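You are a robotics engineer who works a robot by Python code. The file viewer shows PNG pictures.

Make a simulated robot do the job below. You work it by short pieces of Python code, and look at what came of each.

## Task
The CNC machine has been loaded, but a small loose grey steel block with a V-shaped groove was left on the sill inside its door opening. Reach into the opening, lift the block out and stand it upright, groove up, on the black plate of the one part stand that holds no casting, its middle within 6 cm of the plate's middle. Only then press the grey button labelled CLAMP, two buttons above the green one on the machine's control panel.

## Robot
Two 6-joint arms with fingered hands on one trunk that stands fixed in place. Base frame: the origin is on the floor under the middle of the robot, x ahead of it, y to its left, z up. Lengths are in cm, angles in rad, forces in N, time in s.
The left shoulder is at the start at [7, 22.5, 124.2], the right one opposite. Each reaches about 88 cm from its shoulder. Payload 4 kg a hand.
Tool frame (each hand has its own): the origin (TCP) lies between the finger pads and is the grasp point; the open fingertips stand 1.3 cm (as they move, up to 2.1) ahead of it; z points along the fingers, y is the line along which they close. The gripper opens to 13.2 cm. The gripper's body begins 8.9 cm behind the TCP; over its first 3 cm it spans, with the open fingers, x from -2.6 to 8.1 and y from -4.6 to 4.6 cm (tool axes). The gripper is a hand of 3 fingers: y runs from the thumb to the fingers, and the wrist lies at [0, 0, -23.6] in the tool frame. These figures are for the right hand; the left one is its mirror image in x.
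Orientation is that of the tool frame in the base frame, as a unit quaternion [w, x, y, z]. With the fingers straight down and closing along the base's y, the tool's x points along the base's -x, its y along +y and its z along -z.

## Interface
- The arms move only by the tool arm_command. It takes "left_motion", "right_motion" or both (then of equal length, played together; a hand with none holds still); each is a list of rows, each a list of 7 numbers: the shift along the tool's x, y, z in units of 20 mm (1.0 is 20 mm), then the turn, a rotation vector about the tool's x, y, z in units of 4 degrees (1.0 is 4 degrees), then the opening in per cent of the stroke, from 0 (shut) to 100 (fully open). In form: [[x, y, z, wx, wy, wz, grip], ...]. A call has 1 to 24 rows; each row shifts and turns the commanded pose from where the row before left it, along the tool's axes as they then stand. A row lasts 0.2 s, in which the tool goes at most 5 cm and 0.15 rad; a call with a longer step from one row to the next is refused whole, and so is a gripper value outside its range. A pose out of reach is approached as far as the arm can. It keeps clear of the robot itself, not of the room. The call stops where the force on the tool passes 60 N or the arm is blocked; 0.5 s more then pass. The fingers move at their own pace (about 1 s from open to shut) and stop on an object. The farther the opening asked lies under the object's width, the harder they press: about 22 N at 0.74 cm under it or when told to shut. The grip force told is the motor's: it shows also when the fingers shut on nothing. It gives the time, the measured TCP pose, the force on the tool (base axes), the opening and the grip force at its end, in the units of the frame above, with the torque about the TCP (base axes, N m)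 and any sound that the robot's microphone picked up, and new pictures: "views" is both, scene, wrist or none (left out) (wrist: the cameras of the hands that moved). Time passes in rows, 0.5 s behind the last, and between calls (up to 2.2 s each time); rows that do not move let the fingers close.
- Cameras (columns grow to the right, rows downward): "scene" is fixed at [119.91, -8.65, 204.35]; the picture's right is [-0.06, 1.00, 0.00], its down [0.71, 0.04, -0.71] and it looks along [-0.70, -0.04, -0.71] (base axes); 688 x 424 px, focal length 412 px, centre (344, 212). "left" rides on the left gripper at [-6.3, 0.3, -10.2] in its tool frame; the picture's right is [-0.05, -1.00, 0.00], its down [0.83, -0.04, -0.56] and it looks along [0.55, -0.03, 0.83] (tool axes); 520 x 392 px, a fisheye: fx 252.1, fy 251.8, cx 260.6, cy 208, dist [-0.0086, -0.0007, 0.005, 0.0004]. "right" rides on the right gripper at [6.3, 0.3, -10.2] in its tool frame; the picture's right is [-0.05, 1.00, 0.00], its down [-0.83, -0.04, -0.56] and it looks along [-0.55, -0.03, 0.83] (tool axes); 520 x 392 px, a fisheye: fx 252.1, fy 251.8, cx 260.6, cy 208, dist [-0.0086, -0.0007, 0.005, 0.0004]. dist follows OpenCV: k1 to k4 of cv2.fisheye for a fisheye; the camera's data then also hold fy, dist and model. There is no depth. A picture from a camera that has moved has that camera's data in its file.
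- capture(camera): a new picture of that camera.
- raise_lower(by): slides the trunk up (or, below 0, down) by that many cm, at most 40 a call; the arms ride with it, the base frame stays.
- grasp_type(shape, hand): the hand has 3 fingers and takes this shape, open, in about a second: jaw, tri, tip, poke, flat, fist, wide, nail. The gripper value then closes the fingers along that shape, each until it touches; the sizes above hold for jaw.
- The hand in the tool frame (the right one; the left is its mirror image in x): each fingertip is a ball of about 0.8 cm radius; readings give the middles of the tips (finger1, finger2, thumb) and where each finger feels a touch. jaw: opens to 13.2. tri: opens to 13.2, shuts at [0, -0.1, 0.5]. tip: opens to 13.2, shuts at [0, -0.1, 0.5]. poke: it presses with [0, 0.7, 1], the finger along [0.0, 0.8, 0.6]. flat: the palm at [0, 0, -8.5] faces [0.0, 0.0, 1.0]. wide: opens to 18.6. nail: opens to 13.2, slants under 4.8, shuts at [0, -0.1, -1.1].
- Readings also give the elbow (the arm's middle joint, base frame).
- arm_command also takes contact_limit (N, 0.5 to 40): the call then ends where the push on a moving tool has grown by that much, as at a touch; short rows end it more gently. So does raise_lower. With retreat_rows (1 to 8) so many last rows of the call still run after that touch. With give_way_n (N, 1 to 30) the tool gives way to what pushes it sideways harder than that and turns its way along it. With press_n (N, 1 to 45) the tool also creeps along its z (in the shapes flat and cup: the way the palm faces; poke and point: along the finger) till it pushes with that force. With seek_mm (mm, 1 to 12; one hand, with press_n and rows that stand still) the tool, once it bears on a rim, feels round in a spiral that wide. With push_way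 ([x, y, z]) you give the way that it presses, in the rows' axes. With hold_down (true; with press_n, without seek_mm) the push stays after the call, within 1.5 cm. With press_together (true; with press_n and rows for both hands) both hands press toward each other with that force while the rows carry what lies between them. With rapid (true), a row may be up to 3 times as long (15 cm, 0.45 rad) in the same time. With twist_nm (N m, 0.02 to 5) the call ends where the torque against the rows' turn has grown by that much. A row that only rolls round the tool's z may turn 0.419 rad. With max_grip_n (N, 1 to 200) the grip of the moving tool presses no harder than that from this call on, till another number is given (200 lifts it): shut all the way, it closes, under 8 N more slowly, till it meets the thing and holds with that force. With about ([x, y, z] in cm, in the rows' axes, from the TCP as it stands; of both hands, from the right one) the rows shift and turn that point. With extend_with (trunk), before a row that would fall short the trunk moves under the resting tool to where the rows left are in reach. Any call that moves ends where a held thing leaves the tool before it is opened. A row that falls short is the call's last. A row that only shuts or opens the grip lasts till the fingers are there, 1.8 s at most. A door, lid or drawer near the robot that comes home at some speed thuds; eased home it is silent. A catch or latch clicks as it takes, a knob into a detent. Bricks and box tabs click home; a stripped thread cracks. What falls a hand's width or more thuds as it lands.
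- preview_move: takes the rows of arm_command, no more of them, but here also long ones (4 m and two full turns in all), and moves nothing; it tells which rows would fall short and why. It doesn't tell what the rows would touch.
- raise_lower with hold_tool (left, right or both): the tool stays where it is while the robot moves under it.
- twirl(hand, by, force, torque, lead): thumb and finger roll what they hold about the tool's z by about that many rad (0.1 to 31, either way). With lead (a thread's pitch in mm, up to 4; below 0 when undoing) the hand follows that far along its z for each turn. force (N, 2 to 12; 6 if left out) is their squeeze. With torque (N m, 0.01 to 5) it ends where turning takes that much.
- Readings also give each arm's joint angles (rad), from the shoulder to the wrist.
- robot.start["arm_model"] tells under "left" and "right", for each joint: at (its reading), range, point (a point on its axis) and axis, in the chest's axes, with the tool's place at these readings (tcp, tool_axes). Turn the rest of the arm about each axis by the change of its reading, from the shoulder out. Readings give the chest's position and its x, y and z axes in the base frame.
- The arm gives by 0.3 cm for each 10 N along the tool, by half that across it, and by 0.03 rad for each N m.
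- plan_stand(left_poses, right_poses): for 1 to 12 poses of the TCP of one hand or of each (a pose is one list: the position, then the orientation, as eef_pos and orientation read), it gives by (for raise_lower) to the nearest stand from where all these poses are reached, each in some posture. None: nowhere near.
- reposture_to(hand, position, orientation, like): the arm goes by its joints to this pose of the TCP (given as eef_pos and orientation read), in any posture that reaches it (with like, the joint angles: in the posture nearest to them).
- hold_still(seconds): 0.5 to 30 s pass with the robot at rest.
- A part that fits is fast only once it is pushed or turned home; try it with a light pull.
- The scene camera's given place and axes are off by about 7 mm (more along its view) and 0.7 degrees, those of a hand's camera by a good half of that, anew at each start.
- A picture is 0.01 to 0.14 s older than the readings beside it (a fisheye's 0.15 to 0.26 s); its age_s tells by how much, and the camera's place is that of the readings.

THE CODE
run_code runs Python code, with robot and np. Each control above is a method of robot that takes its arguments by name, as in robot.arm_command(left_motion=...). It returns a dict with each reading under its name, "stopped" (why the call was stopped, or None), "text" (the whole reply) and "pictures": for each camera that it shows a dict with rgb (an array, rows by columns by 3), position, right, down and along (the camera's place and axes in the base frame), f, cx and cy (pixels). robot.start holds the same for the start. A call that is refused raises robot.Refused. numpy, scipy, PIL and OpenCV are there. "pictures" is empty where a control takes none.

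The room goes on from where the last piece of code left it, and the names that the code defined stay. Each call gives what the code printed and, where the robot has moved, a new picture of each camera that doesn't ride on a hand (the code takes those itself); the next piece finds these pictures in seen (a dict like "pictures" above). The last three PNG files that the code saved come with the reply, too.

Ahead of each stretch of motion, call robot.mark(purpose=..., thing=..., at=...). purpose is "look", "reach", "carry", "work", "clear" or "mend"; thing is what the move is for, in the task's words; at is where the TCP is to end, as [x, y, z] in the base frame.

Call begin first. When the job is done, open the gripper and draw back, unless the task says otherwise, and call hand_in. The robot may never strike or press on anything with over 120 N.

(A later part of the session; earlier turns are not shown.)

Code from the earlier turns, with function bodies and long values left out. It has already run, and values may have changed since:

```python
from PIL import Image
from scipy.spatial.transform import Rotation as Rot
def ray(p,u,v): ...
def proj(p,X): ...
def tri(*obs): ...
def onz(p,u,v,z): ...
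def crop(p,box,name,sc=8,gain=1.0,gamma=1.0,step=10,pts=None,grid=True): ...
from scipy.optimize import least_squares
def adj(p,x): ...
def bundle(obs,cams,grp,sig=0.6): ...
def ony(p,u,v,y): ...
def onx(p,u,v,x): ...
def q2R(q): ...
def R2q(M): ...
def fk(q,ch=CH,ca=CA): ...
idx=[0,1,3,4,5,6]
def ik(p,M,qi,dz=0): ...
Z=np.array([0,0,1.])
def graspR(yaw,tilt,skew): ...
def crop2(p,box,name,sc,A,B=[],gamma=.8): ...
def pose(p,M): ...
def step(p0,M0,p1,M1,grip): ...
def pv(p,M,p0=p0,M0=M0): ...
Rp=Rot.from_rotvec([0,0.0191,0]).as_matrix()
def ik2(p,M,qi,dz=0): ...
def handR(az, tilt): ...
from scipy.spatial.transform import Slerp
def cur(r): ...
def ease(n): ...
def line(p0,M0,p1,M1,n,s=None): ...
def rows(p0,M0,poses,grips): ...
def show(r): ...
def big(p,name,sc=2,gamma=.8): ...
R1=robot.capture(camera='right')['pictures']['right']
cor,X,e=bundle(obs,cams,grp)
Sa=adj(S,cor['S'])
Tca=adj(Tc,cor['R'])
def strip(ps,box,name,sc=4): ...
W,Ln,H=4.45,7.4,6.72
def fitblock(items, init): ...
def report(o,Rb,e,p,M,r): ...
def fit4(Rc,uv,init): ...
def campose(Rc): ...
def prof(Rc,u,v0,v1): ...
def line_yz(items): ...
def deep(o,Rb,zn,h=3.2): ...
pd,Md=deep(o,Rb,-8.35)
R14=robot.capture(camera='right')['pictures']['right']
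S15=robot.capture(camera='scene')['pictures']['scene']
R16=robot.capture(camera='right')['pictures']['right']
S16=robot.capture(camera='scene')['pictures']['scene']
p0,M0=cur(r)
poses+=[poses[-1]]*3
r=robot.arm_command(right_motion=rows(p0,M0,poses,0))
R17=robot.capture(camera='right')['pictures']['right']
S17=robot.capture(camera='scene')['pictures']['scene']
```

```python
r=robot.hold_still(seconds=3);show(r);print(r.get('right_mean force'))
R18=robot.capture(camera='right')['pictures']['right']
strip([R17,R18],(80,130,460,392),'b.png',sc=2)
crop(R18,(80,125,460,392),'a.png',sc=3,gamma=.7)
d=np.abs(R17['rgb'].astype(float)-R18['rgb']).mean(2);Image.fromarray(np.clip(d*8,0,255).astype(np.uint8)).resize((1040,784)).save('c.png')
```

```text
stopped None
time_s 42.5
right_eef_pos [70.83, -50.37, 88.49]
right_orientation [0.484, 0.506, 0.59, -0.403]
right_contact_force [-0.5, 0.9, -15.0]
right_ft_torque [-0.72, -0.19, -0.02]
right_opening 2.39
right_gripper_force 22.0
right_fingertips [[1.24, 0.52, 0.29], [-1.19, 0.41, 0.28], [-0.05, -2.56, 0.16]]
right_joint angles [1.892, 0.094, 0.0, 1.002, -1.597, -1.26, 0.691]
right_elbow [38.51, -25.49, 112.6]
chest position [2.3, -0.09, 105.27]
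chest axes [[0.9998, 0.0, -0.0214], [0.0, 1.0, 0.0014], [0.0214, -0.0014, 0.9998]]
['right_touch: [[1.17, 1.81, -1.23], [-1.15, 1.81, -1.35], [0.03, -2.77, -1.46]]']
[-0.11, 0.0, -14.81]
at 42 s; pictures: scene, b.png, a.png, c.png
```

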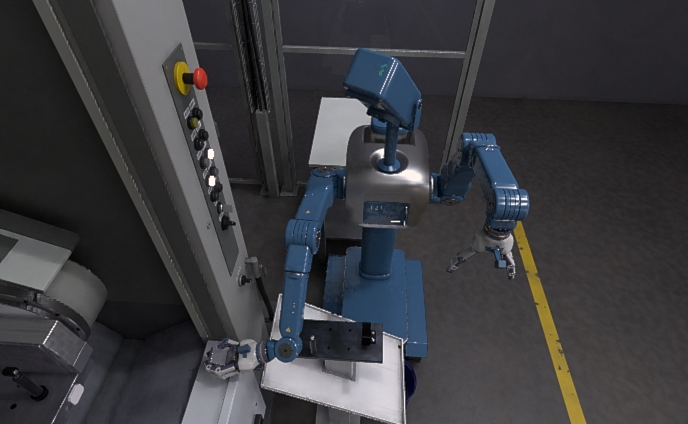

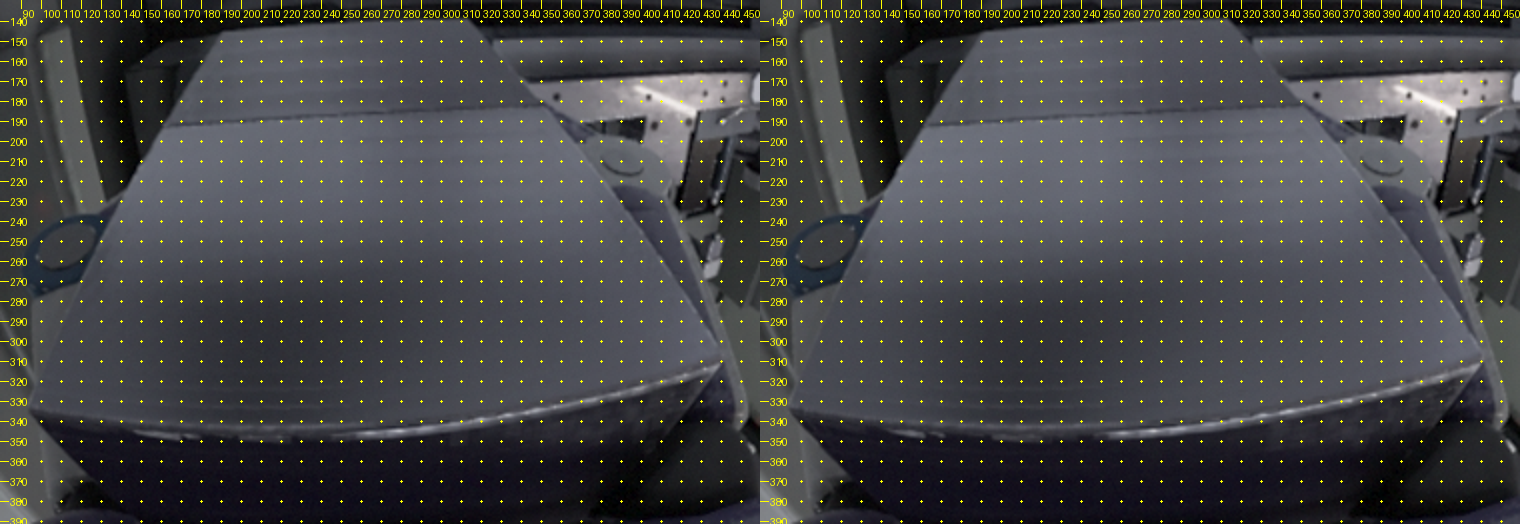

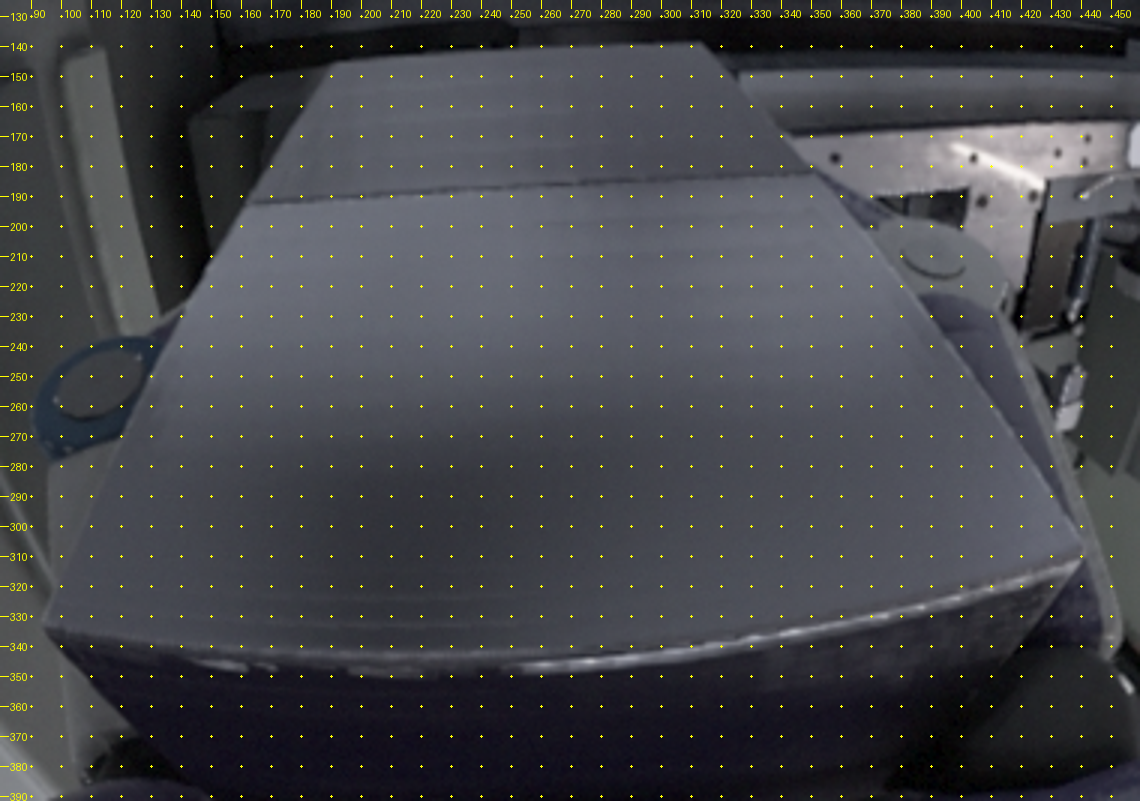

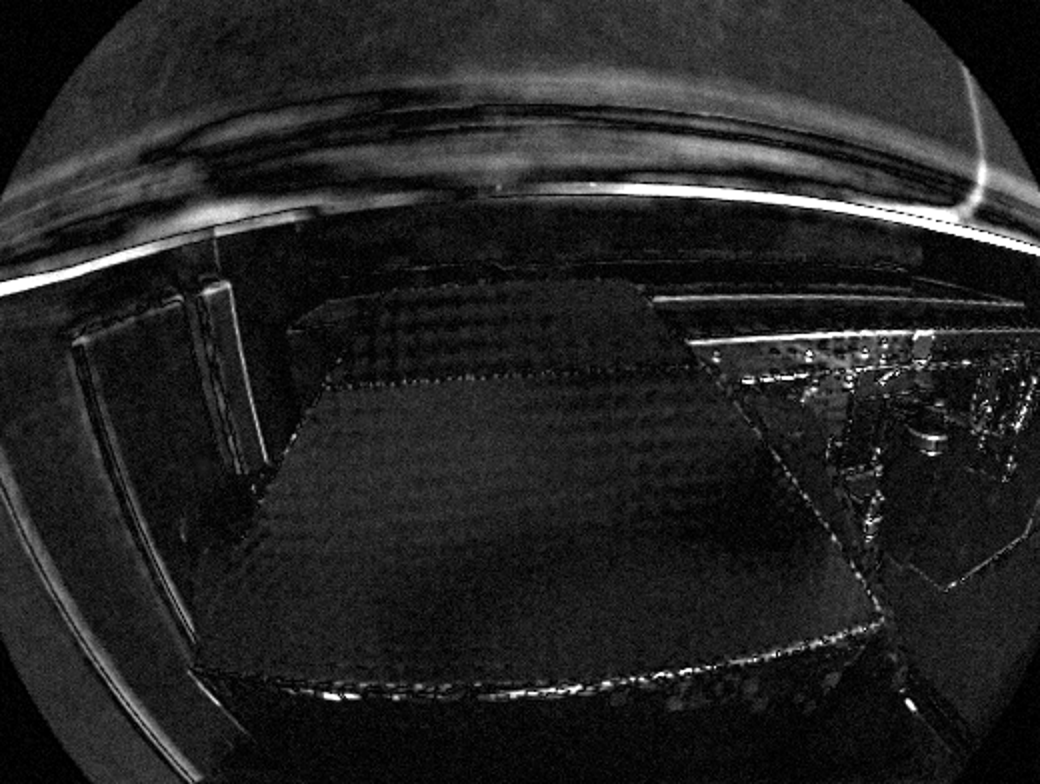

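```python
def fitbottom(Rc,uv,pose_):
    p,M=pose_
    pts=[(-W/2,Ln/2,0),(W/2,Ln/2,0),(-W/2,-Ln/2,0),(W/2,-Ln/2,0),(-W/2,0,0),(W/2,0,0)]
    init=np.r_[[3.2,0,-5],Rot.from_matrix(np.array([[0,0,-1],[1,0,0],[0,-1,0.]])).as_rotvec()]
    return fitblock([(Tca,b,q) for b,q in zip(pts,uv)],init)
oh,Rh,e=fitbottom(R18,[(94,333),(440.5,308.5),(190,145.5),(313.5,138.5),(162.5,192.5),(350.5,181.5)],cur(r))
print(oh.round(2),Rh.round(3),e,[(oh+Rh@np.array(b)).round(2) for b in [(-W/2,Ln/2,0),(W/2,Ln/2,0),(-W/2,-Ln/2,0),(W/2,-Ln/2,0)]])
qn=np.array(r['right_joint angles']);p0,M0=cur(r)
def ik3(p,M,qi,dz):   # dz: trunk height relative to now
    q,e,pts=ik(Rp.T@p,Rp.T@M,qi,-19+dz);return q,e,[Rp@x for x in pts]
CH=np.array([2.55-.63,0.01,124.18])
print(qn,ik3(p0,M0,qn,0)[0].round(3))
def place(c,azb):
    h=np.array([np.cos(np.radians(azb)),np.sin(np.radians(azb)),0]);Rw=np.stack([np.cross(Z,h),-h,Z],1)
    M=Rw@Rh.T;return np.array(c)-M@oh,M
print(np.linalg.det(place([48,-15,71],0)[1]))
for dz in (0,8,14,20):
  for azb in (-25,-20,-15,-10,-5):
    p,M=place([47.8,-15.5,71.1],azb)
    q,e,pts=ik3(p,M,[1.4,-.3,0,1.8,-2.7,-1.7,1.6],dz)
    print(dz,azb,q.round(2),round(e,2),'wr',pts[5].round(1),'el',pts[3].round(1))
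```

```text
[ 3.49 -0.63 -5.38] [[-0.011  0.038 -0.999]
 [ 0.999  0.043 -0.01 ]
 [ 0.042 -0.998 -0.039]] 1.1117157517146552 [array([ 3.66, -2.7 , -9.17]), array([ 3.61,  1.75, -8.98]), array([ 3.38, -3.01, -1.78]), array([ 3.33,  1.43, -1.59])]
[ 1.892  0.094  0.     1.002 -1.597 -1.26   0.691] [ 1.859  0.095  0.     0.938 -1.583 -1.255  0.656]
1.0000000000000004
0 -25 [ 1.63 -0.4   0.    1.96 -2.45 -1.87  1.8 ] 4.21 wr [ 31.1 -13.6  72.6] el [ 38.3  -9.9 103.4]
0 -20 [ 1.65 -0.4   0.    2.   -2.51 -1.87  1.8 ] 3.33 wr [ 30.7 -14.   73.3] el [ 38.4  -9.9 103.9]
0 -15 [ 1.67 -0.4   0.    2.03 -2.57 -1.88  1.79] 2.43 wr [ 30.3 -14.3  73.9] el [ 38.4  -9.9 104.4]
0 -10 [ 1.68 -0.4   0.    2.05 -2.64 -1.89  1.78] 1.52 wr [ 30.  -14.6  74.4] el [ 38.4  -9.9 104.8]
0 -5 [ 1.7  -0.4   0.    2.08 -2.7  -1.89  1.77] 0.6 wr [ 29.8 -14.9  75. ] el [ 38.4  -9.9 105.3]
8 -25 [ 1.42 -0.4   0.    1.69 -2.38 -1.82  1.71] 1.86 wr [ 31.2 -10.2  73.8] el [ 37.5  -9.9 105.1]
8 -20 [ 1.44 -0.4   0.    1.74 -2.44 -1.83  1.71] 1.07 wr [ 30.7 -10.8  74.5] el [ 37.6  -9.9 105.6]
8 -15 [ 1.45 -0.4   0.    1.77 -2.51 -1.83  1.71] 0.25 wr [ 30.3 -11.2  75.1] el [ 37.7  -9.9 106.1]
8 -10 [ 1.46 -0.37  0.    1.8  -2.62 -1.87  1.69] 0.0 wr [ 29.9 -12.5  75.3] el [ 38.1 -10.9 106.1]
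8 -5 [ 1.45 -0.31  0.    1.82 -2.76 -1.9   1.66] 0.0 wr [ 29.7 -14.   75.3] el [ 38.7 -12.5 105.9]
14 -25 [ 1.27 -0.39  0.    1.48 -2.36 -1.77  1.62] 0.0 wr [31.3 -7.9 75.3] el [ 36.1 -10.2 106.7]
14 -20 [ 1.27 -0.36  0.    1.51 -2.47 -1.8   1.62] 0.0 wr [30.7 -9.4 75.3] el [ 36.5 -11.1 106.6]
14 -15 [ 1.26 -0.33  0.    1.54 -2.59 -1.82  1.62] 0.0 wr [ 30.3 -10.9  75.3] el [ 36.8 -12.2 106.5]
14 -10 [ 1.26 -0.29  0.    1.56 -2.72 -1.85  1.6 ] 0.0 wr [ 29.9 -12.5  75.3] el [ 37.2 -13.4 106.3]
14 -5 [ 1.26 -0.25  0.    1.58 -2.85 -1.87  1.58] 0.0 wr [ 29.7 -14.   75.3] el [ 37.5 -14.7 106.2]
20 -25 [ 1.05 -0.31  0.    1.18 -2.47 -1.73  1.52] 0.0 wr [31.3 -7.9 75.3] el [ 33.7 -12.5 106.7]
20 -20 [ 1.06 -0.29  0.    1.22 -2.58 -1.75  1.53] 0.0 wr [30.7 -9.4 75.3] el [ 34.  -13.3 106.8]
20 -15 [ 1.06 -0.26  0.    1.25 -2.69 -1.76  1.53] 0.0 wr [ 30.3 -10.9  75.3] el [ 34.3 -14.2 106.7]
20 -10 [ 1.06 -0.23  0.    1.28 -2.8  -1.78  1.53] 0.0 wr [ 29.9 -12.5  75.3] el [ 34.6 -15.2 106.7]
20 -5 [ 1.07 -0.22  0.    1.3  -2.86 -1.78  1.52] 0.72 wr [ 29.8 -13.1  75.6] el [ 34.9 -15.5 106.9]
at 42 s; pictures: none, as the robot has not moved
```

```python
pP,MP=place([48.05,-15.6,71.0],-12)
print(pP,np.degrees(np.arccos(-MP[2,2])))
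robot.mark(purpose='carry',thing='grey steel block with the V-shaped groove',at=[float(v) for v in pP])
r=robot.raise_lower(by=13);show(r)
R19=robot.capture(camera='right')['pictures']['right']
strip([R18,R19],(80,130,460,392),'b.png',sc=2)
p0,M0=cur(r);qn=np.array(r['right_joint angles'])
def bez(Ps,t):
    Ps=[np.array(x,float) for x in Ps]
    while len(Ps)>1: Ps=[(1-t)*a+t*b for a,b in zip(Ps[:-1],Ps[1:])]
    return Ps[0]
pH=pP+[-.3,0,8.5];MH=MP
sl=Slerp([0,1],Rot.from_matrix([M0,MH]))
poses=[]
for t in ease(24):
    poses.append((bez([p0,p0+[-1,15,0],[56.5,-17,99],pH],t),sl(float(np.clip(t*1.05,0,1))).as_matrix()))
q=qn
for p,M in poses[1::2]:
    q,e,pts=ik3(p,M,q,13)
    print(p.round(1),q.round(2),round(e,2),'cam',(p+M@[8.3,0,-10.5]).round(1),'thumb',(p+M@[0,-6.6,-5]).round(1),'wr',pts[5].round(1))
rwC=rows(p0,M0,poses,0)
print(robot.preview_move(right_motion=rwC)['text'])
print(robot.preview_move(right_motion=rwC[:0]+rows(p0,M0,poses[1::2]+[(pP,MP)],0))['text'])
```

```text
[ 53.59192952 -15.86122191  74.27703966] 87.78860620205162
stopped None
time_s 44.6
right_eef_pos [70.83, -50.35, 101.42]
right_orientation [0.484, 0.505, 0.59, -0.403]
right_contact_force [-0.1, 0.2, -14.9]
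right_ft_torque [-0.76, -0.16, -0.05]
right_opening 2.38
right_gripper_force 22.5
right_fingertips [[1.24, 0.52, 0.29], [-1.19, 0.41, 0.28], [-0.05, -2.56, 0.16]]
right_joint angles [1.902, 0.096, 0.0, 1.026, -1.604, -1.26, 0.705]
right_elbow [38.24, -25.53, 125.68]
chest position [2.58, -0.2, 118.18]
chest axes [[0.9998, 0.0, -0.0216], [0.0, 1.0, 0.0015], [0.0216, -0.0015, 0.9998]]
['right_touch: [[1.21, 1.8, -1.09], [-1.2, 1.73, -1.28], [0.02, -2.76, -1.58]]']
[ 70.8 -49.5 101.4] [ 1.89  0.08  0.    1.01 -1.61 -1.25  0.7 ] 0.0 cam [ 68.6 -37.7  95.4] thumb [ 63.3 -45.9 102.3] wr [ 66.3 -26.8 106.2]
[ 70.4 -47.  101.4] [ 1.95  0.04  0.    1.16 -1.66 -1.23  0.8 ] 0.0 cam [ 67.4 -35.4  95.3] thumb [ 62.8 -43.9 102.2] wr [ 64.3 -24.6 106. ]
[ 69.5 -43.2 101.2] [ 2.02 -0.02  0.    1.35 -1.74 -1.21  0.94] 0.0 cam [ 65.4 -32.1  94.9] thumb [ 61.6 -41.  101.9] wr [ 61.1 -21.5 105.4]
[ 68.  -38.4 100.7] [ 2.09 -0.13  0.    1.55 -1.82 -1.19  1.12] 0.0 cam [ 62.5 -28.   94.2] thumb [ 59.8 -37.2 101.3] wr [ 56.6 -18.  104.5]
[ 65.7 -33.1  99.8] [ 2.13 -0.27  0.    1.74 -1.9  -1.17  1.31] 0.0 cam [ 58.8 -23.8  93. ] thumb [ 57.4 -33.2 100.3] wr [ 51.3 -14.6 103.1]
[ 62.9 -27.9  98.2] [ 2.13 -0.4   0.    1.9  -2.03 -1.2   1.54] 0.83 cam [ 54.7 -20.   91.1] thumb [ 54.7 -29.3  98.6] wr [ 45.8 -12.8 100.6]
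[ 60.  -23.4  95.8] [ 2.03 -0.4   0.    2.03 -2.3  -1.41  1.75] 3.17 cam [ 50.8 -16.9  88.5] thumb [ 52.2 -26.1  96.1] wr [ 40.2 -14.3  96.7]
[ 57.4 -19.9  92.8] [ 1.9  -0.4   0.    2.07 -2.44 -1.63  1.82] 3.65 cam [ 47.5 -15.   85.3] thumb [ 50.1 -23.7  93.1] wr [ 35.8 -14.8  92.7]
[ 55.5 -17.6  89.4] [ 1.76 -0.4   0.    2.04 -2.52 -1.78  1.81] 2.92 cam [ 45.  -14.2  81.7] thumb [ 48.7 -22.4  89.7] wr [ 32.9 -14.5  89.1]
[ 54.2 -16.4  86.2] [ 1.65 -0.4   0.    1.99 -2.57 -1.85  1.78] 1.6 cam [ 43.5 -14.3  78.3] thumb [ 47.9 -21.9  86.4] wr [ 31.1 -13.9  86.2]
[ 53.5 -15.9  83.7] [ 1.58 -0.4   0.    1.94 -2.57 -1.87  1.76] 0.86 cam [ 42.8 -14.2  75.8] thumb [ 47.5 -21.6  84. ] wr [ 30.2 -13.2  84.1]
[ 53.3 -15.9  82.8] [ 1.55 -0.4   0.    1.91 -2.57 -1.87  1.75] 0.69 cam [ 42.6 -14.1  74.9] thumb [ 47.3 -21.5  83. ] wr [ 30.  -12.9  83.2]
n 24 max step cm 3.05 rad 0.082
right hand would fall short: row 11, 12, 13, 14, 15, 16, 17, 18, 19, 20, 21, 22, 23 (row 11: the arm would meet the robot's body; short by 0.8 cm and 0.017 rad; the last pose is in reach with the trunk moved by 5.0 cm; with extend_with the robot looks for a place from which the rows are in reach)
right fingertips at the last pose, as now bent (base frame): [[53.6, -15.2, 81.7], [53.6, -15.3, 84.1], [53.0, -18.4, 83.0]]
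n 13 max step cm 8.51 rad 0.162
right hand would fall short: row 6, 7, 8, 9, 10, 11, 12, 13 (row 6: the arm would meet the robot's body; short by 3.7 cm and 0.105 rad; another posture of the arm reaches the last pose; with extend_with the robot looks for a place from which the rows are in reach)
right fingertips at the last pose, as now bent (base frame): [[53.9, -15.2, 73.2], [53.9, -15.3, 75.6], [53.3, -18.4, 74.4]]
at 45 s; pictures: scene, b.png
```

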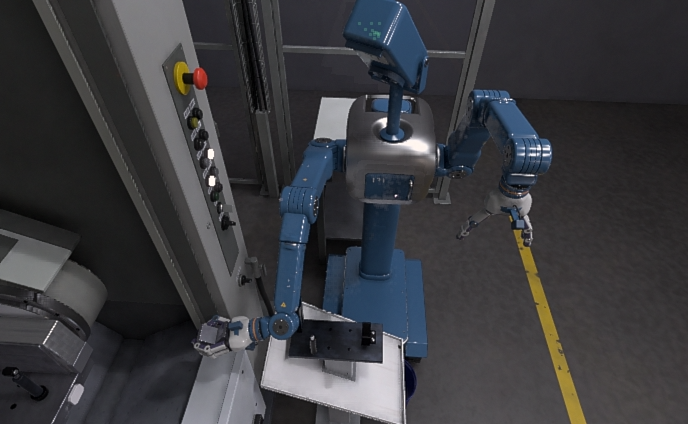

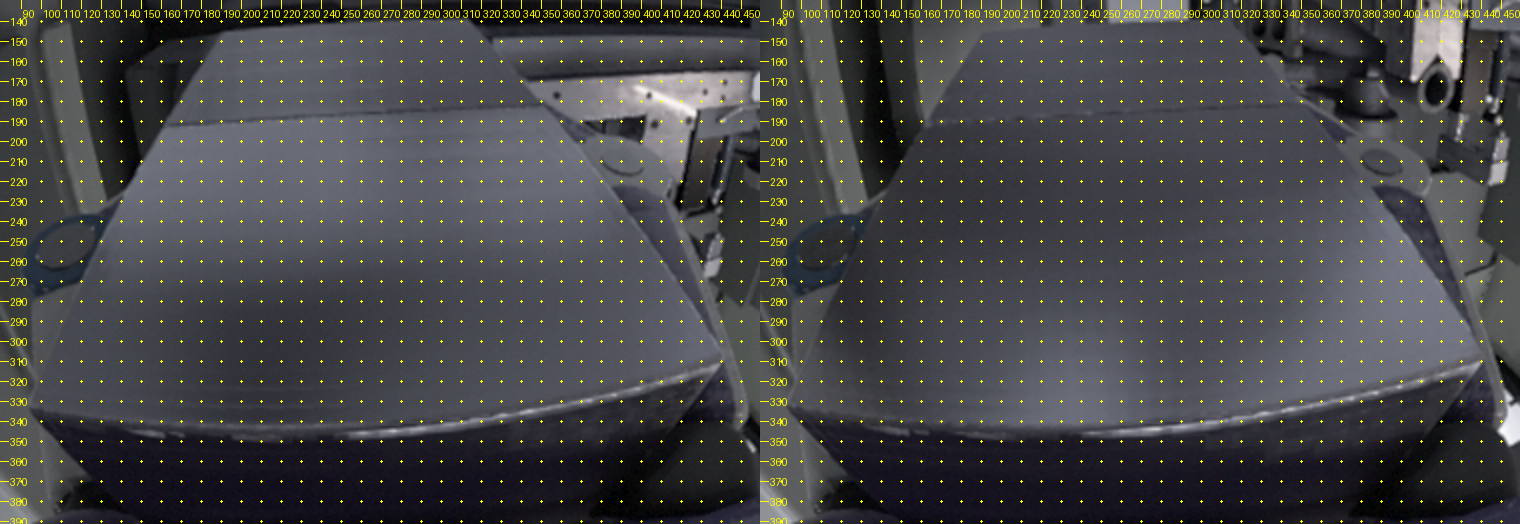

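```python
import io,contextlib
def qrows(*a):
    with contextlib.redirect_stdout(io.StringIO()): return rows(*a)
def ptext(poses):
    t=robot.preview_move(right_motion=qrows(p0,M0,poses,0))['text'].split('\n')[0]
    return t.replace('right hand would fall short: ','')
# where does the upper arm meet the body? joint-space paths, emulating other trunk heights by shifting the target
def fk3(q,dz):
    p,M,pts=fk(q,CH+[0,0,-19+dz]);return Rp@p,Rp@M
q0m=ik3(p0,M0,qn,13)[0]
for up in (0,6,12):
  for yb in (-15.3,-17):
    for azb in (-22,-16,-10,-5):
        p,M=place([48.05-.03*up,yb,71.0-up],azb)
        q,e,pts=ik3(p,M,[1.4,-.3,0,1.8,-2.7,-1.7,1.6],13)
        path=[]
        for t in np.linspace(0,1,9)[1:-1]:
            qq=q0m+(q-q0m)*t;qq[1]=q0m[1]+(q[1]-q0m[1])*t**3;path.append(fk3(qq,13))
        print(up,yb,azb,q.round(2),round(e,1),ptext(path+[(p,M)])[:105])
```

```text
0 -15.3 -22 [ 1.3  -0.39  0.    1.53 -2.41 -1.78  1.63] 0.0 every row is in reach
0 -15.3 -16 [ 1.3  -0.35  0.    1.57 -2.55 -1.81  1.63] 0.0 every row is in reach
0 -15.3 -10 [ 1.29 -0.3   0.    1.59 -2.7  -1.85  1.61] 0.0 every row is in reach
0 -15.3 -5 [ 1.29 -0.26  0.    1.61 -2.83 -1.87  1.59] 0.0 every row is in reach
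0 -17 -22 [ 1.3  -0.35  0.    1.55 -2.45 -1.79  1.65] 0.0 every row is in reach
0 -17 -16 [ 1.3  -0.3   0.    1.58 -2.59 -1.83  1.64] 0.0 every row is in reach
0 -17 -10 [ 1.3  -0.25  0.    1.61 -2.75 -1.86  1.62] 0.0 every row is in reach
0 -17 -5 [ 1.3  -0.22  0.    1.63 -2.86 -1.88  1.59] 0.2 every row is in reach
6 -15.3 -22 [ 1.09 -0.31  0.    1.25 -2.51 -1.75  1.53] 0.0 every row is in reach
6 -15.3 -16 [ 1.09 -0.28  0.    1.29 -2.65 -1.77  1.54] 0.0 every row is in reach
6 -15.3 -10 [ 1.1  -0.24  0.    1.32 -2.79 -1.79  1.53] 0.0 every row is in reach
6 -15.3 -5 [ 1.1  -0.22  0.    1.34 -2.86 -1.79  1.53] 0.5 row 8 (row 8: joint 4 at its end (1 is at the shoulder); short by 0.9 cm and 0.035 rad; another posture o
6 -17 -22 [ 1.09 -0.28  0.    1.27 -2.54 -1.75  1.55] 0.0 every row is in reach
6 -17 -16 [ 1.1  -0.24  0.    1.31 -2.68 -1.78  1.56] 0.0 every row is in reach
6 -17 -10 [ 1.1  -0.2   0.    1.34 -2.82 -1.8   1.55] 0.0 every row is in reach
6 -17 -5 [ 1.11 -0.2   0.    1.36 -2.86 -1.8   1.54] 1.0 row 8 (row 8: joint 4 at its end (1 is at the shoulder); short by 2.7 cm and 0.087 rad; another posture o
12 -15.3 -22 [ 0.84 -0.25  0.    0.85 -2.61 -1.64  1.42] 0.0 every row is in reach
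12 -15.3 -16 [ 0.85 -0.22  0.    0.91 -2.73 -1.65  1.45] 0.0 every row is in reach
12 -15.3 -10 [ 0.86 -0.19  0.    0.95 -2.86 -1.66  1.46] 0.0 every row is in reach
12 -15.3 -5 [ 0.89 -0.21  0.    1.   -2.86 -1.66  1.46] 1.5 row 8 (row 8: joint 4 at its end (1 is at the shoulder); short by 3.0 cm and 0.105 rad; another posture o
12 -17 -22 [ 0.85 -0.22  0.    0.89 -2.63 -1.64  1.45] 0.0 every row is in reach
12 -17 -16 [ 0.86 -0.2   0.    0.93 -2.75 -1.66  1.47] 0.0 every row is in reach
12 -17 -10 [ 0.88 -0.17  0.    0.98 -2.86 -1.67  1.48] 0.3 every row is in reach
12 -17 -5 [ 0.9  -0.18  0.    1.02 -2.86 -1.67  1.48] 1.8 row 8 (row 8: joint 4 at its end (1 is at the shoulder); short by 3.9 cm and 0.14 rad; another posture of
at 45 s; pictures: scene
```

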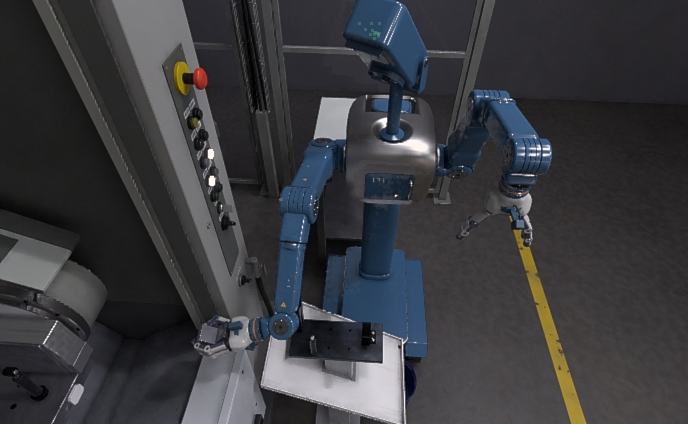

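```python
pP,MP=place([48.05,-15.9,71.0],-9)
pH=pP+[-.2,-.3,6.5];MH=MP
qH,e,_=ik3(pH,MH,[1.4,-.3,0,1.8,-2.7,-1.7,1.6],13);print('hover',pH,qH.round(2),e)
boxes=[((44.6,-29.6,70),(50.3,-27.0,86.8)),((56,-23.4,70),(58,-21.4,81.3)),((47.4,-7.3,70),(53.6,-3,77.2)),((20,-70,60),(61.5,-44.3,200)),((46,-45,95),(51,-41.2,103)),((39,-45,88),(44,-38.5,103)),((61,-55,60),(150,-41.6,84.5))]
sph=[([0,0,-.5],3.3),([0,-5.2,-5],1.3),([0,-3.6,-2],1.2),([1.2,4.3,-5],1.3),([6.9,.3,-10.8],1.7),([0,0,-11.5],4.8),([0,0,-17],4.5),([0,0,-23.6],6.2),([3.5,-2.8,-1.7],.2),([3.5,1.6,-1.7],.2),([3.6,-2.7,-9],.2),([3.6,1.8,-9],.2)]
def clear(p,M):
    out=[]
    for c,rad in sph:
        w=p+M@np.array(c)
        out.append(min(np.linalg.norm(np.maximum(0,np.maximum(np.array(a)-w,w-np.array(b)))) for a,b in boxes)-rad)
    return np.array(out)
ts=np.linspace(0,1,15)[1:-1]
def qpath(v,t):
    c=[q0m.copy() for i in range(3)]
    for i in range(3): c[i][idx]=v[6*i:6*i+6]
    return bez([q0m]+c+[qH],t)
def cost(v):
    rs=[];pp=[p0];Ms=[M0]
    for t in ts:
        q=qpath(v,t);p,M=fk3(q,13);pp.append(p);Ms.append(M)
        tl=np.degrees(np.arccos(-M[2,2]))
        rs+=[.6*(tl-(78+9.8*t*t)),50*M[2,1]]
        lim=-.36+.16*np.clip((q[0]-1.55)/.35,0,1)
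        rs+=[200*max(0,lim-q[1]),200*max(0,-2.78-q[4]),200*max(0,-1.93-q[5])]
        rs+=list(3*np.maximum(0,(2+3*np.sin(np.pi*t))-clear(p,M)))
    pp=np.array(pp+[pH]);rs+=list((.7*np.diff(pp,axis=0)).ravel())+list((3*np.diff(pp,2,axis=0)).ravel())
    return np.array(rs)
v0=np.concatenate([(q0m+(qH-q0m)*k)[idx] for k in (.25,.5,.75)])
ov=least_squares(cost,v0,max_nfev=25).x
poses=[fk3(qpath(ov,t),13) for t in ease(24)]
for t in ease(24)[1::2]:
    q=qpath(ov,t);p,M=fk3(q,13)
    print(p.round(1),q.round(2),'az',np.degrees(np.arctan2(M[1,2],M[0,2])).round(0),'tilt',np.degrees(np.arccos(-M[2,2])).round(1),'roll',np.degrees(M[2,1]).round(1),'clr',clear(p,M).min().round(1),clear(p,M).argmin())
rwC=rows(p0,M0,poses,0)
print(ptext(poses));print(ptext(poses[1::2]+[(pP,MP)]))
```

```text
hover [ 53.3980058  -16.17082173  80.77703966] [ 1.5  -0.35  0.    1.86 -2.65 -1.88  1.71] 2.0317108423777753e-14
[ 71.1 -49.5 101.2] [ 1.89  0.09  0.    1.01 -1.62 -1.23  0.7 ] az -78.0 tilt 78.3 roll 0.4 clr 2.2 1
[ 71.8 -47.3 100.9] [ 1.94  0.06  0.    1.15 -1.72 -1.18  0.79] az -71.0 tilt 78.6 roll -0.2 clr 2.5 1
[ 72.3 -44.  100.4] [ 2.    0.03  0.    1.33 -1.88 -1.11  0.93] az -62.0 tilt 78.7 roll -0.2 clr 3.1 1
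[ 72.1 -40.1  99.7] [ 2.07 -0.01  0.    1.52 -2.08 -1.07  1.11] az -51.0 tilt 78.6 roll 0.1 clr 4.6 1
[ 70.9 -35.9  98.6] [ 2.1  -0.05  0.    1.69 -2.3  -1.09  1.3 ] az -40.0 tilt 79.0 roll 0.2 clr 6.6 1
[ 68.8 -31.6  96.8] [ 2.09 -0.09  0.    1.84 -2.51 -1.19  1.47] az -30.0 tilt 80.3 roll -0.1 clr 8.2 4
[ 65.9 -27.1  94.4] [ 2.03 -0.14  0.    1.95 -2.68 -1.36  1.6 ] az -20.0 tilt 82.3 roll -0.2 clr 4.9 4
[ 62.5 -22.9  91.4] [ 1.92 -0.2   0.    2.01 -2.77 -1.56  1.67] az -11.0 tilt 84.4 roll -0.0 clr 3.8 5
[ 59.  -19.6  88.1] [ 1.78 -0.25  0.    2.01 -2.78 -1.72  1.71] az -6.0 tilt 86.3 roll 0.1 clr 3.2 1
[ 56.1 -17.6  84.7] [ 1.64 -0.31  0.    1.96 -2.74 -1.83  1.71] az -5.0 tilt 87.5 roll -0.2 clr 1.9 0
[ 54.1 -16.5  81.9] [ 1.54 -0.34  0.    1.89 -2.68 -1.87  1.71] az -6.0 tilt 87.8 roll -0.4 clr 2.2 0
[ 53.4 -16.2  80.8] [ 1.5  -0.35  0.    1.86 -2.65 -1.88  1.71] az -7.0 tilt 87.8 roll -0.5 clr 2.8 0
n 24 max step cm 3.1 rad 0.094
every row is in reach
every row is in reach
at 45 s; pictures: scene
```

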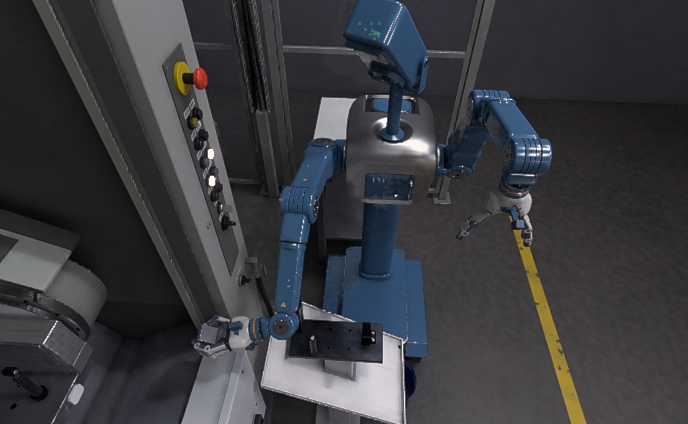

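```python
robot.mark(purpose='carry',thing='grey steel block with the V-shaped groove',at=[float(v) for v in pP])
r=robot.arm_command(right_motion=rwC);show(r)
R20=robot.capture(camera='right')['pictures']['right']
S20=robot.capture(camera='scene')['pictures']['scene']
big(R20,'a.png',gamma=.6);crop(S20,(270,250,400,380),'c.png',sc=7,gamma=.7)
```

```text
stopped None
time_s 50.5
right_eef_pos [53.26, -16.1, 80.9]
right_orientation [0.692, 0.038, 0.72, -0.039]
right_contact_force [0.3, -0.4, -15.2]
right_ft_torque [-0.07, -0.75, -0.01]
right_opening 2.37
right_gripper_force 21.9
right_fingertips [[1.24, 0.52, 0.29], [-1.19, 0.41, 0.28], [-0.07, -2.47, 0.19]]
right_joint angles [1.497, -0.367, 0.0, 1.883, -2.635, -1.901, 1.726]
right_elbow [36.85, -11.29, 112.89]
chest position [2.37, -0.07, 118.14]
chest axes [[0.9998, 0.0, -0.0207], [0.0, 1.0, 0.0005], [0.0207, -0.0005, 0.9998]]
['right_touch: [[1.16, 1.85, -1.26], [-1.13, 1.81, -1.39], [-0.03, -2.88, -1.53]]']
at 51 s; pictures: scene, a.png, c.png
```

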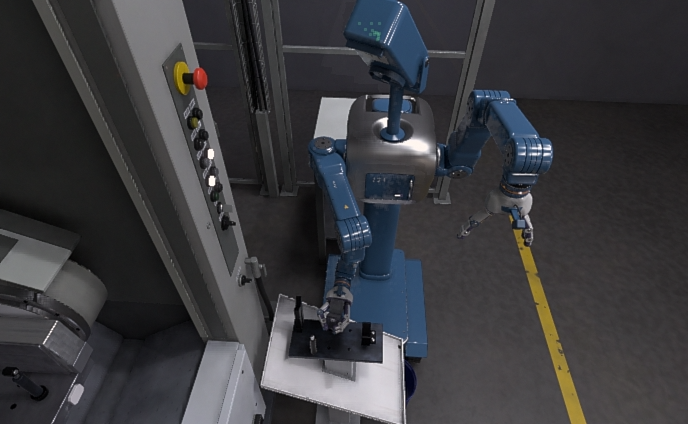

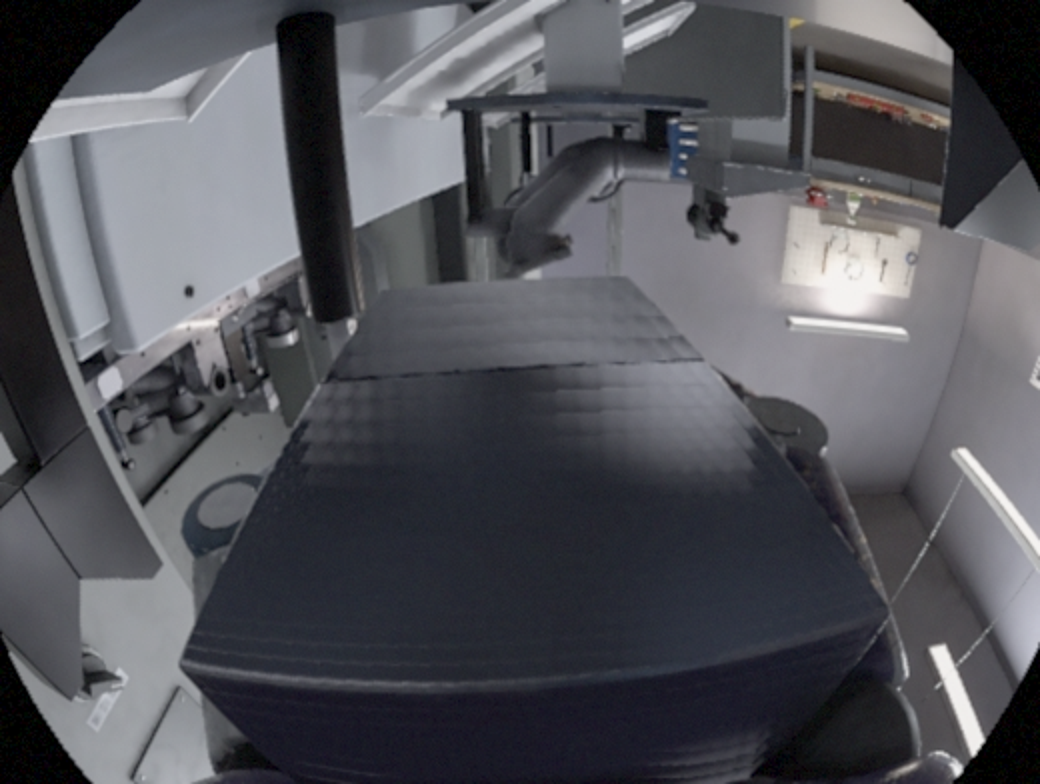

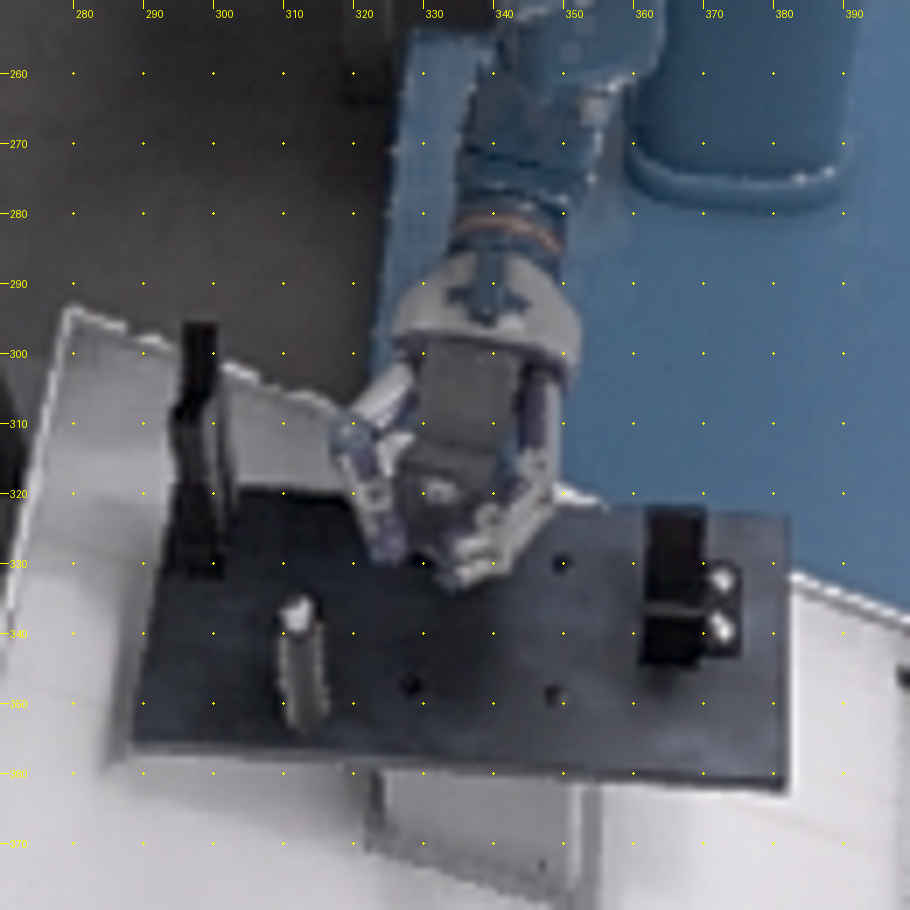

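```python
R20a=adj(R20,cor['R'])
print('pin',X['pin'].round(2),proj(R20a,X['pin']).round(1),proj(R20a,[X['pin'][0],X['pin'][1],71.0]).round(1))
print('pin base tri',tri((Sa,313,351),(R20a,153,9)),'top',tri((Sa,311.8,337.3),(R20a,167,157)))
oh,Rh,e=fitbottom(R20,[(90.5,330.5),(444,306),(190,145.3),(313,138.5),(162,191),(352,179.5)],cur(r))
p0,M0=cur(r);ow=p0+M0@oh;Rw=M0@Rh
print(e,ow.round(2),Rw[:,2].round(3),[(ow+Rw@np.array(b)).round(2) for b in [(-W/2,Ln/2,0),(W/2,Ln/2,0),(-W/2,-Ln/2,0),(W/2,-Ln/2,0)]])
print('cam front',[(p0+M0@np.array(k)).round(2) for k in ([7.2,-1,-9.6],[7.2,1.5,-9.6],[8.1,1.5,-8.9])])
print('plate near edge',[onz(Sa,u,v,70.95) for u,v in [(305,319),(318,319.7),(355,321.7),(382.3,323)]],[onz(adj(R1,cor['R']),u,v,70.95) for u,v in [(240,41.3),(290,39.3),(340,42)]])
crop(R20,(110,0,230,180),'a.png',sc=5,gamma=.6)
```

```text
pin [ 56.89 -22.45  81.05] [176.1 170.9] [157.1  15.3]
pin base tri (array([ 56.55, -22.51,  70.63]), [0.01, 0.01]) top (array([ 56.24, -22.53,  79.79]), [0.05, 0.05])
1.0783572666054226 [ 47.69 -16.13  77.57] [-0.009 -0.005  1.   ] [array([ 43.7 , -17.77,  77.53]), array([ 44.37, -13.37,  77.56]), array([ 51.01, -18.89,  77.59]), array([ 51.68, -14.49,  77.62])]
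cam front [array([ 43.33, -16.04,  74.09]), array([ 43.6 , -13.56,  74.08]), array([ 44.26, -13.64,  73.15])]
plate near edge [array([ 44.88, -26.77,  70.95]), array([ 44.83, -22.07,  70.95]), array([44.7 , -8.77, 70.95]), array([44.54,  0.99, 70.95])] [array([ 44.85, -25.47,  70.95]), array([ 44.75, -17.22,  70.95]), array([44.76, -8.57, 70.95])]
at 51 s; pictures: a.png
```

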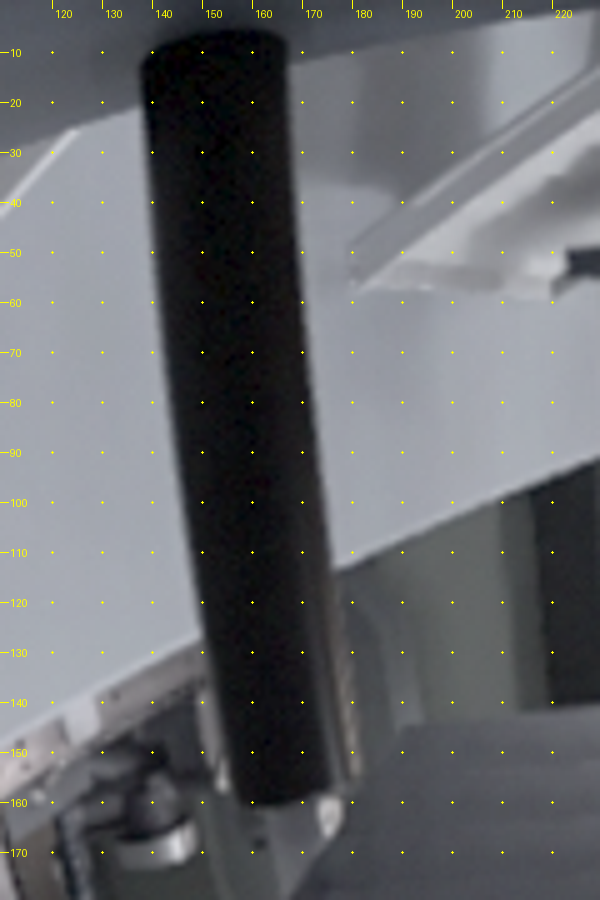

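```python
p0,M0=cur(r)
offs=[[.0,.02,-.3],[.02,.05,-1.0],[.04,.1,-1.9],[.06,.15,-2.9],[.08,.2,-3.8],[.1,.22,-4.6],[.2,.25,-5.2],[.42,.25,-5.65],[.62,.25,-5.95],[.7,.25,-6.2]]+[[.7,.25,-6.2-.16*i] for i in range(1,11)]
poses=[(p0+np.array(d),M0) for d in offs]
print(ptext(poses))
robot.mark(purpose='carry',thing='grey steel block with the V-shaped groove',at=[float(v) for v in p0+[.7,.25,-6.7]])
r=robot.arm_command(right_motion=rows(p0,M0,poses,0),contact_limit=8);show(r)
R21=robot.capture(camera='right')['pictures']['right']
S21=robot.capture(camera='scene')['pictures']['scene']
big(R21,'a.png',gamma=.6);crop(S21,(270,260,400,380),'c.png',sc=7,gamma=.7)
p1,M1=cur(r);print('block',(p1+M1@oh).round(2),(M1@Rh)[:,2].round(3))
```

```text
every row is in reach
n 20 max step cm 1.0 rad 0.0
stopped stopped in row 18 (right hand): the force on the tool changed by as much as was asked; the commanded pose now lies on the row's line, as far along as the tool got
time_s 55.4
right_eef_pos [53.97, -15.85, 73.9]
right_orientation [0.689, 0.039, 0.722, -0.041]
right_contact_force [-0.5, 0.0, -12.9]
right_ft_torque [0.02, -0.68, -0.01]
right_opening 2.28
right_gripper_force 21.9
right_fingertips [[1.17, 0.58, 0.42], [-1.19, 0.41, 0.28], [-0.07, -2.47, 0.19]]
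right_joint angles [1.293, -0.276, 0.0, 1.606, -2.747, -1.854, 1.613]
right_elbow [35.79, -13.67, 106.77]
chest position [2.33, -0.06, 118.14]
chest axes [[0.9998, 0.0, -0.0203], [0.0, 1.0, 0.0004], [0.0203, -0.0004, 0.9998]]
['right_touch: [[1.16, 1.79, -1.19], [-1.02, 1.77, -1.42], [-0.03, -2.81, -1.5]]']
block [ 48.38 -15.86  70.61] [-0.002 -0.004  1.   ]
at 55 s; pictures: scene, a.png, c.png
```

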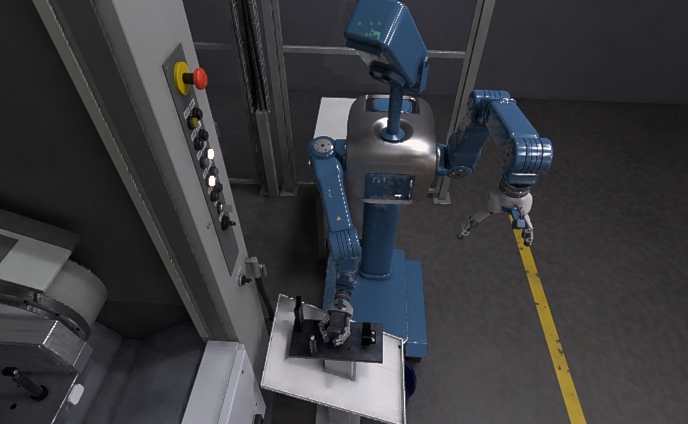

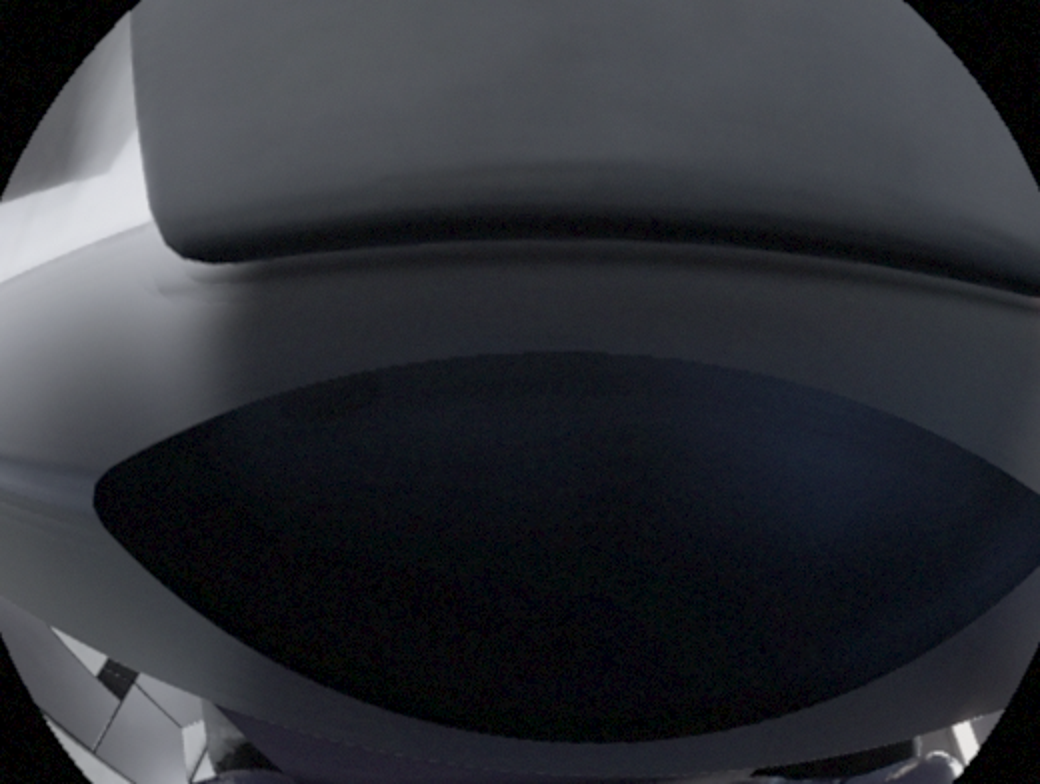

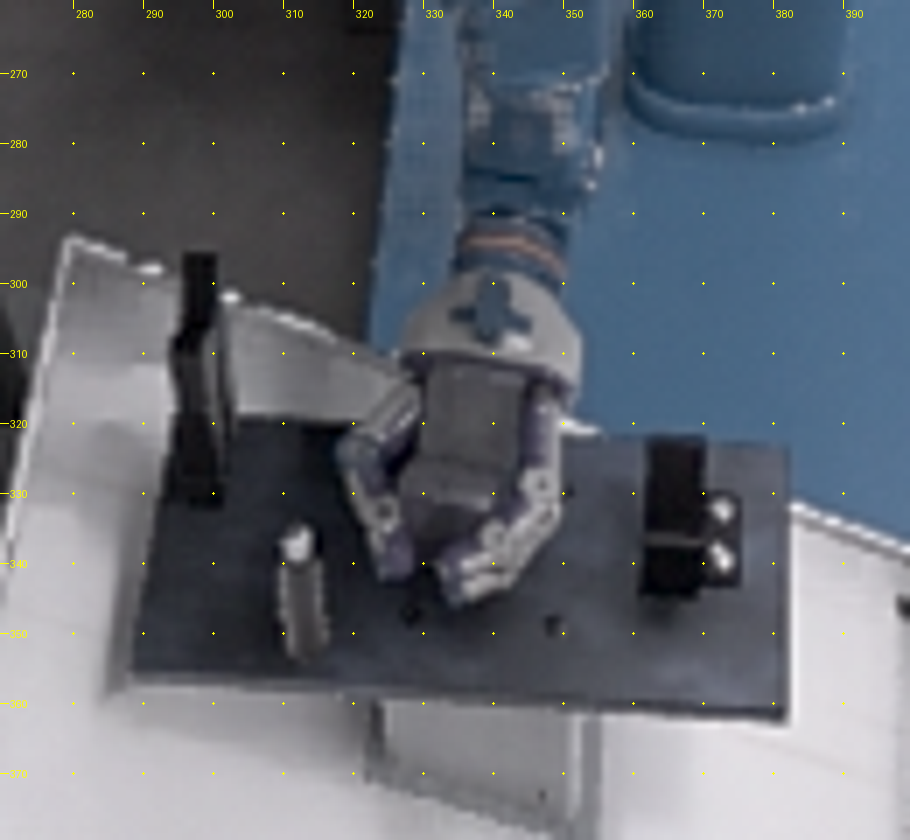

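```python
p0,M0=cur(r)
robot.mark(purpose='carry',thing='grey steel block with the V-shaped groove',at=[float(v) for v in p0+[0,0,-.1]])
poses=[(p0+[0,0,-.15],M0),(p0+[0,0,-.3],M0)]+[(p0+[0,0,-.3],M0)]*2
r=robot.arm_command(right_motion=rows(p0,M0,poses,0));show(r);print(r.get('right_mean force'))
if r['right_mean force'][2]>-9:
    p0,M0=cur(r)
    hb=M0[:,2]*[1,1,0];hb/=np.linalg.norm(hb)
    pB=p0-2.4*hb+[0,0,.5]-.35*M0[:,1]
    robot.mark(purpose='clear',thing='grey steel block with the V-shaped groove',at=[float(v) for v in pB+[0,0,10]])
    poses=[(p0,M0)]*2+line(p0,M0,pB,M0,5)
    print(ptext(poses))
    r=robot.arm_command(right_motion=rows(p0,M0,poses,60),contact_limit=10);show(r)
S22=robot.capture(camera='scene')['pictures']['scene'];R22=robot.capture(camera='right')['pictures']['right']
big(R22,'a.png',gamma=.6);crop(S22,(270,260,400,380),'c.png',sc=7,gamma=.7)
```

```text
n 4 max step cm 0.15 rad 0.0
stopped None
time_s 56.2
right_eef_pos [53.97, -15.86, 73.85]
right_orientation [0.687, 0.038, 0.724, -0.041]
right_contact_force [0.0, 1.1, -3.7]
right_ft_torque [0.03, -0.38, 0.0]
right_opening 2.28
right_gripper_force 22.4
right_fingertips [[1.17, 0.58, 0.42], [-1.19, 0.41, 0.28], [-0.07, -2.47, 0.19]]
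right_joint angles [1.293, -0.274, 0.0, 1.606, -2.747, -1.847, 1.611]
right_elbow [35.79, -13.67, 106.77]
chest position [2.33, 0.02, 118.22]
chest axes [[0.9998, 0.0, -0.0195], [0.0, 1.0, 0.0001], [0.0195, -0.0001, 0.9998]]
['right_touch: [[1.23, 1.79, -1.22], [-1.06, 1.8, -1.41], [-0.01, -2.79, -1.49]]']
[0.14, 0.47, -4.4]
every row is in reach
n 7 max step cm 0.73 rad 0.0
stopped stopped in row 1 (right hand): the force on the tool changed by as much as was asked; the commanded pose now lies on the row's line, as far along as the tool got
time_s 57.9
right_eef_pos [54.01, -15.8, 74.18]
right_orientation [0.695, 0.038, 0.716, -0.04]
right_contact_force [-4.1, 1.8, -1.4]
right_ft_torque [0.01, -0.13, -0.01]
right_opening 6.63
right_gripper_force 0.1
right_fingertips [[1.16, 3.39, 0.61], [-1.13, 3.61, 0.45], [0.0, -5.12, 0.41]]
right_joint angles [1.283, -0.271, 0.0, 1.593, -2.752, -1.866, 1.609]
right_elbow [36.0, -13.96, 106.47]
chest position [2.26, 0.01, 118.26]
chest axes [[0.9998, 0.0, -0.0188], [0.0, 1.0, -0.0002], [0.0188, 0.0002, 0.9998]]
['right_touch: [[1.06, 2.25, -8.72], [-1.22, 2.22, -8.79], [-0.05, -2.35, -8.47]]']
at 58 s; pictures: scene, a.png, c.png
```

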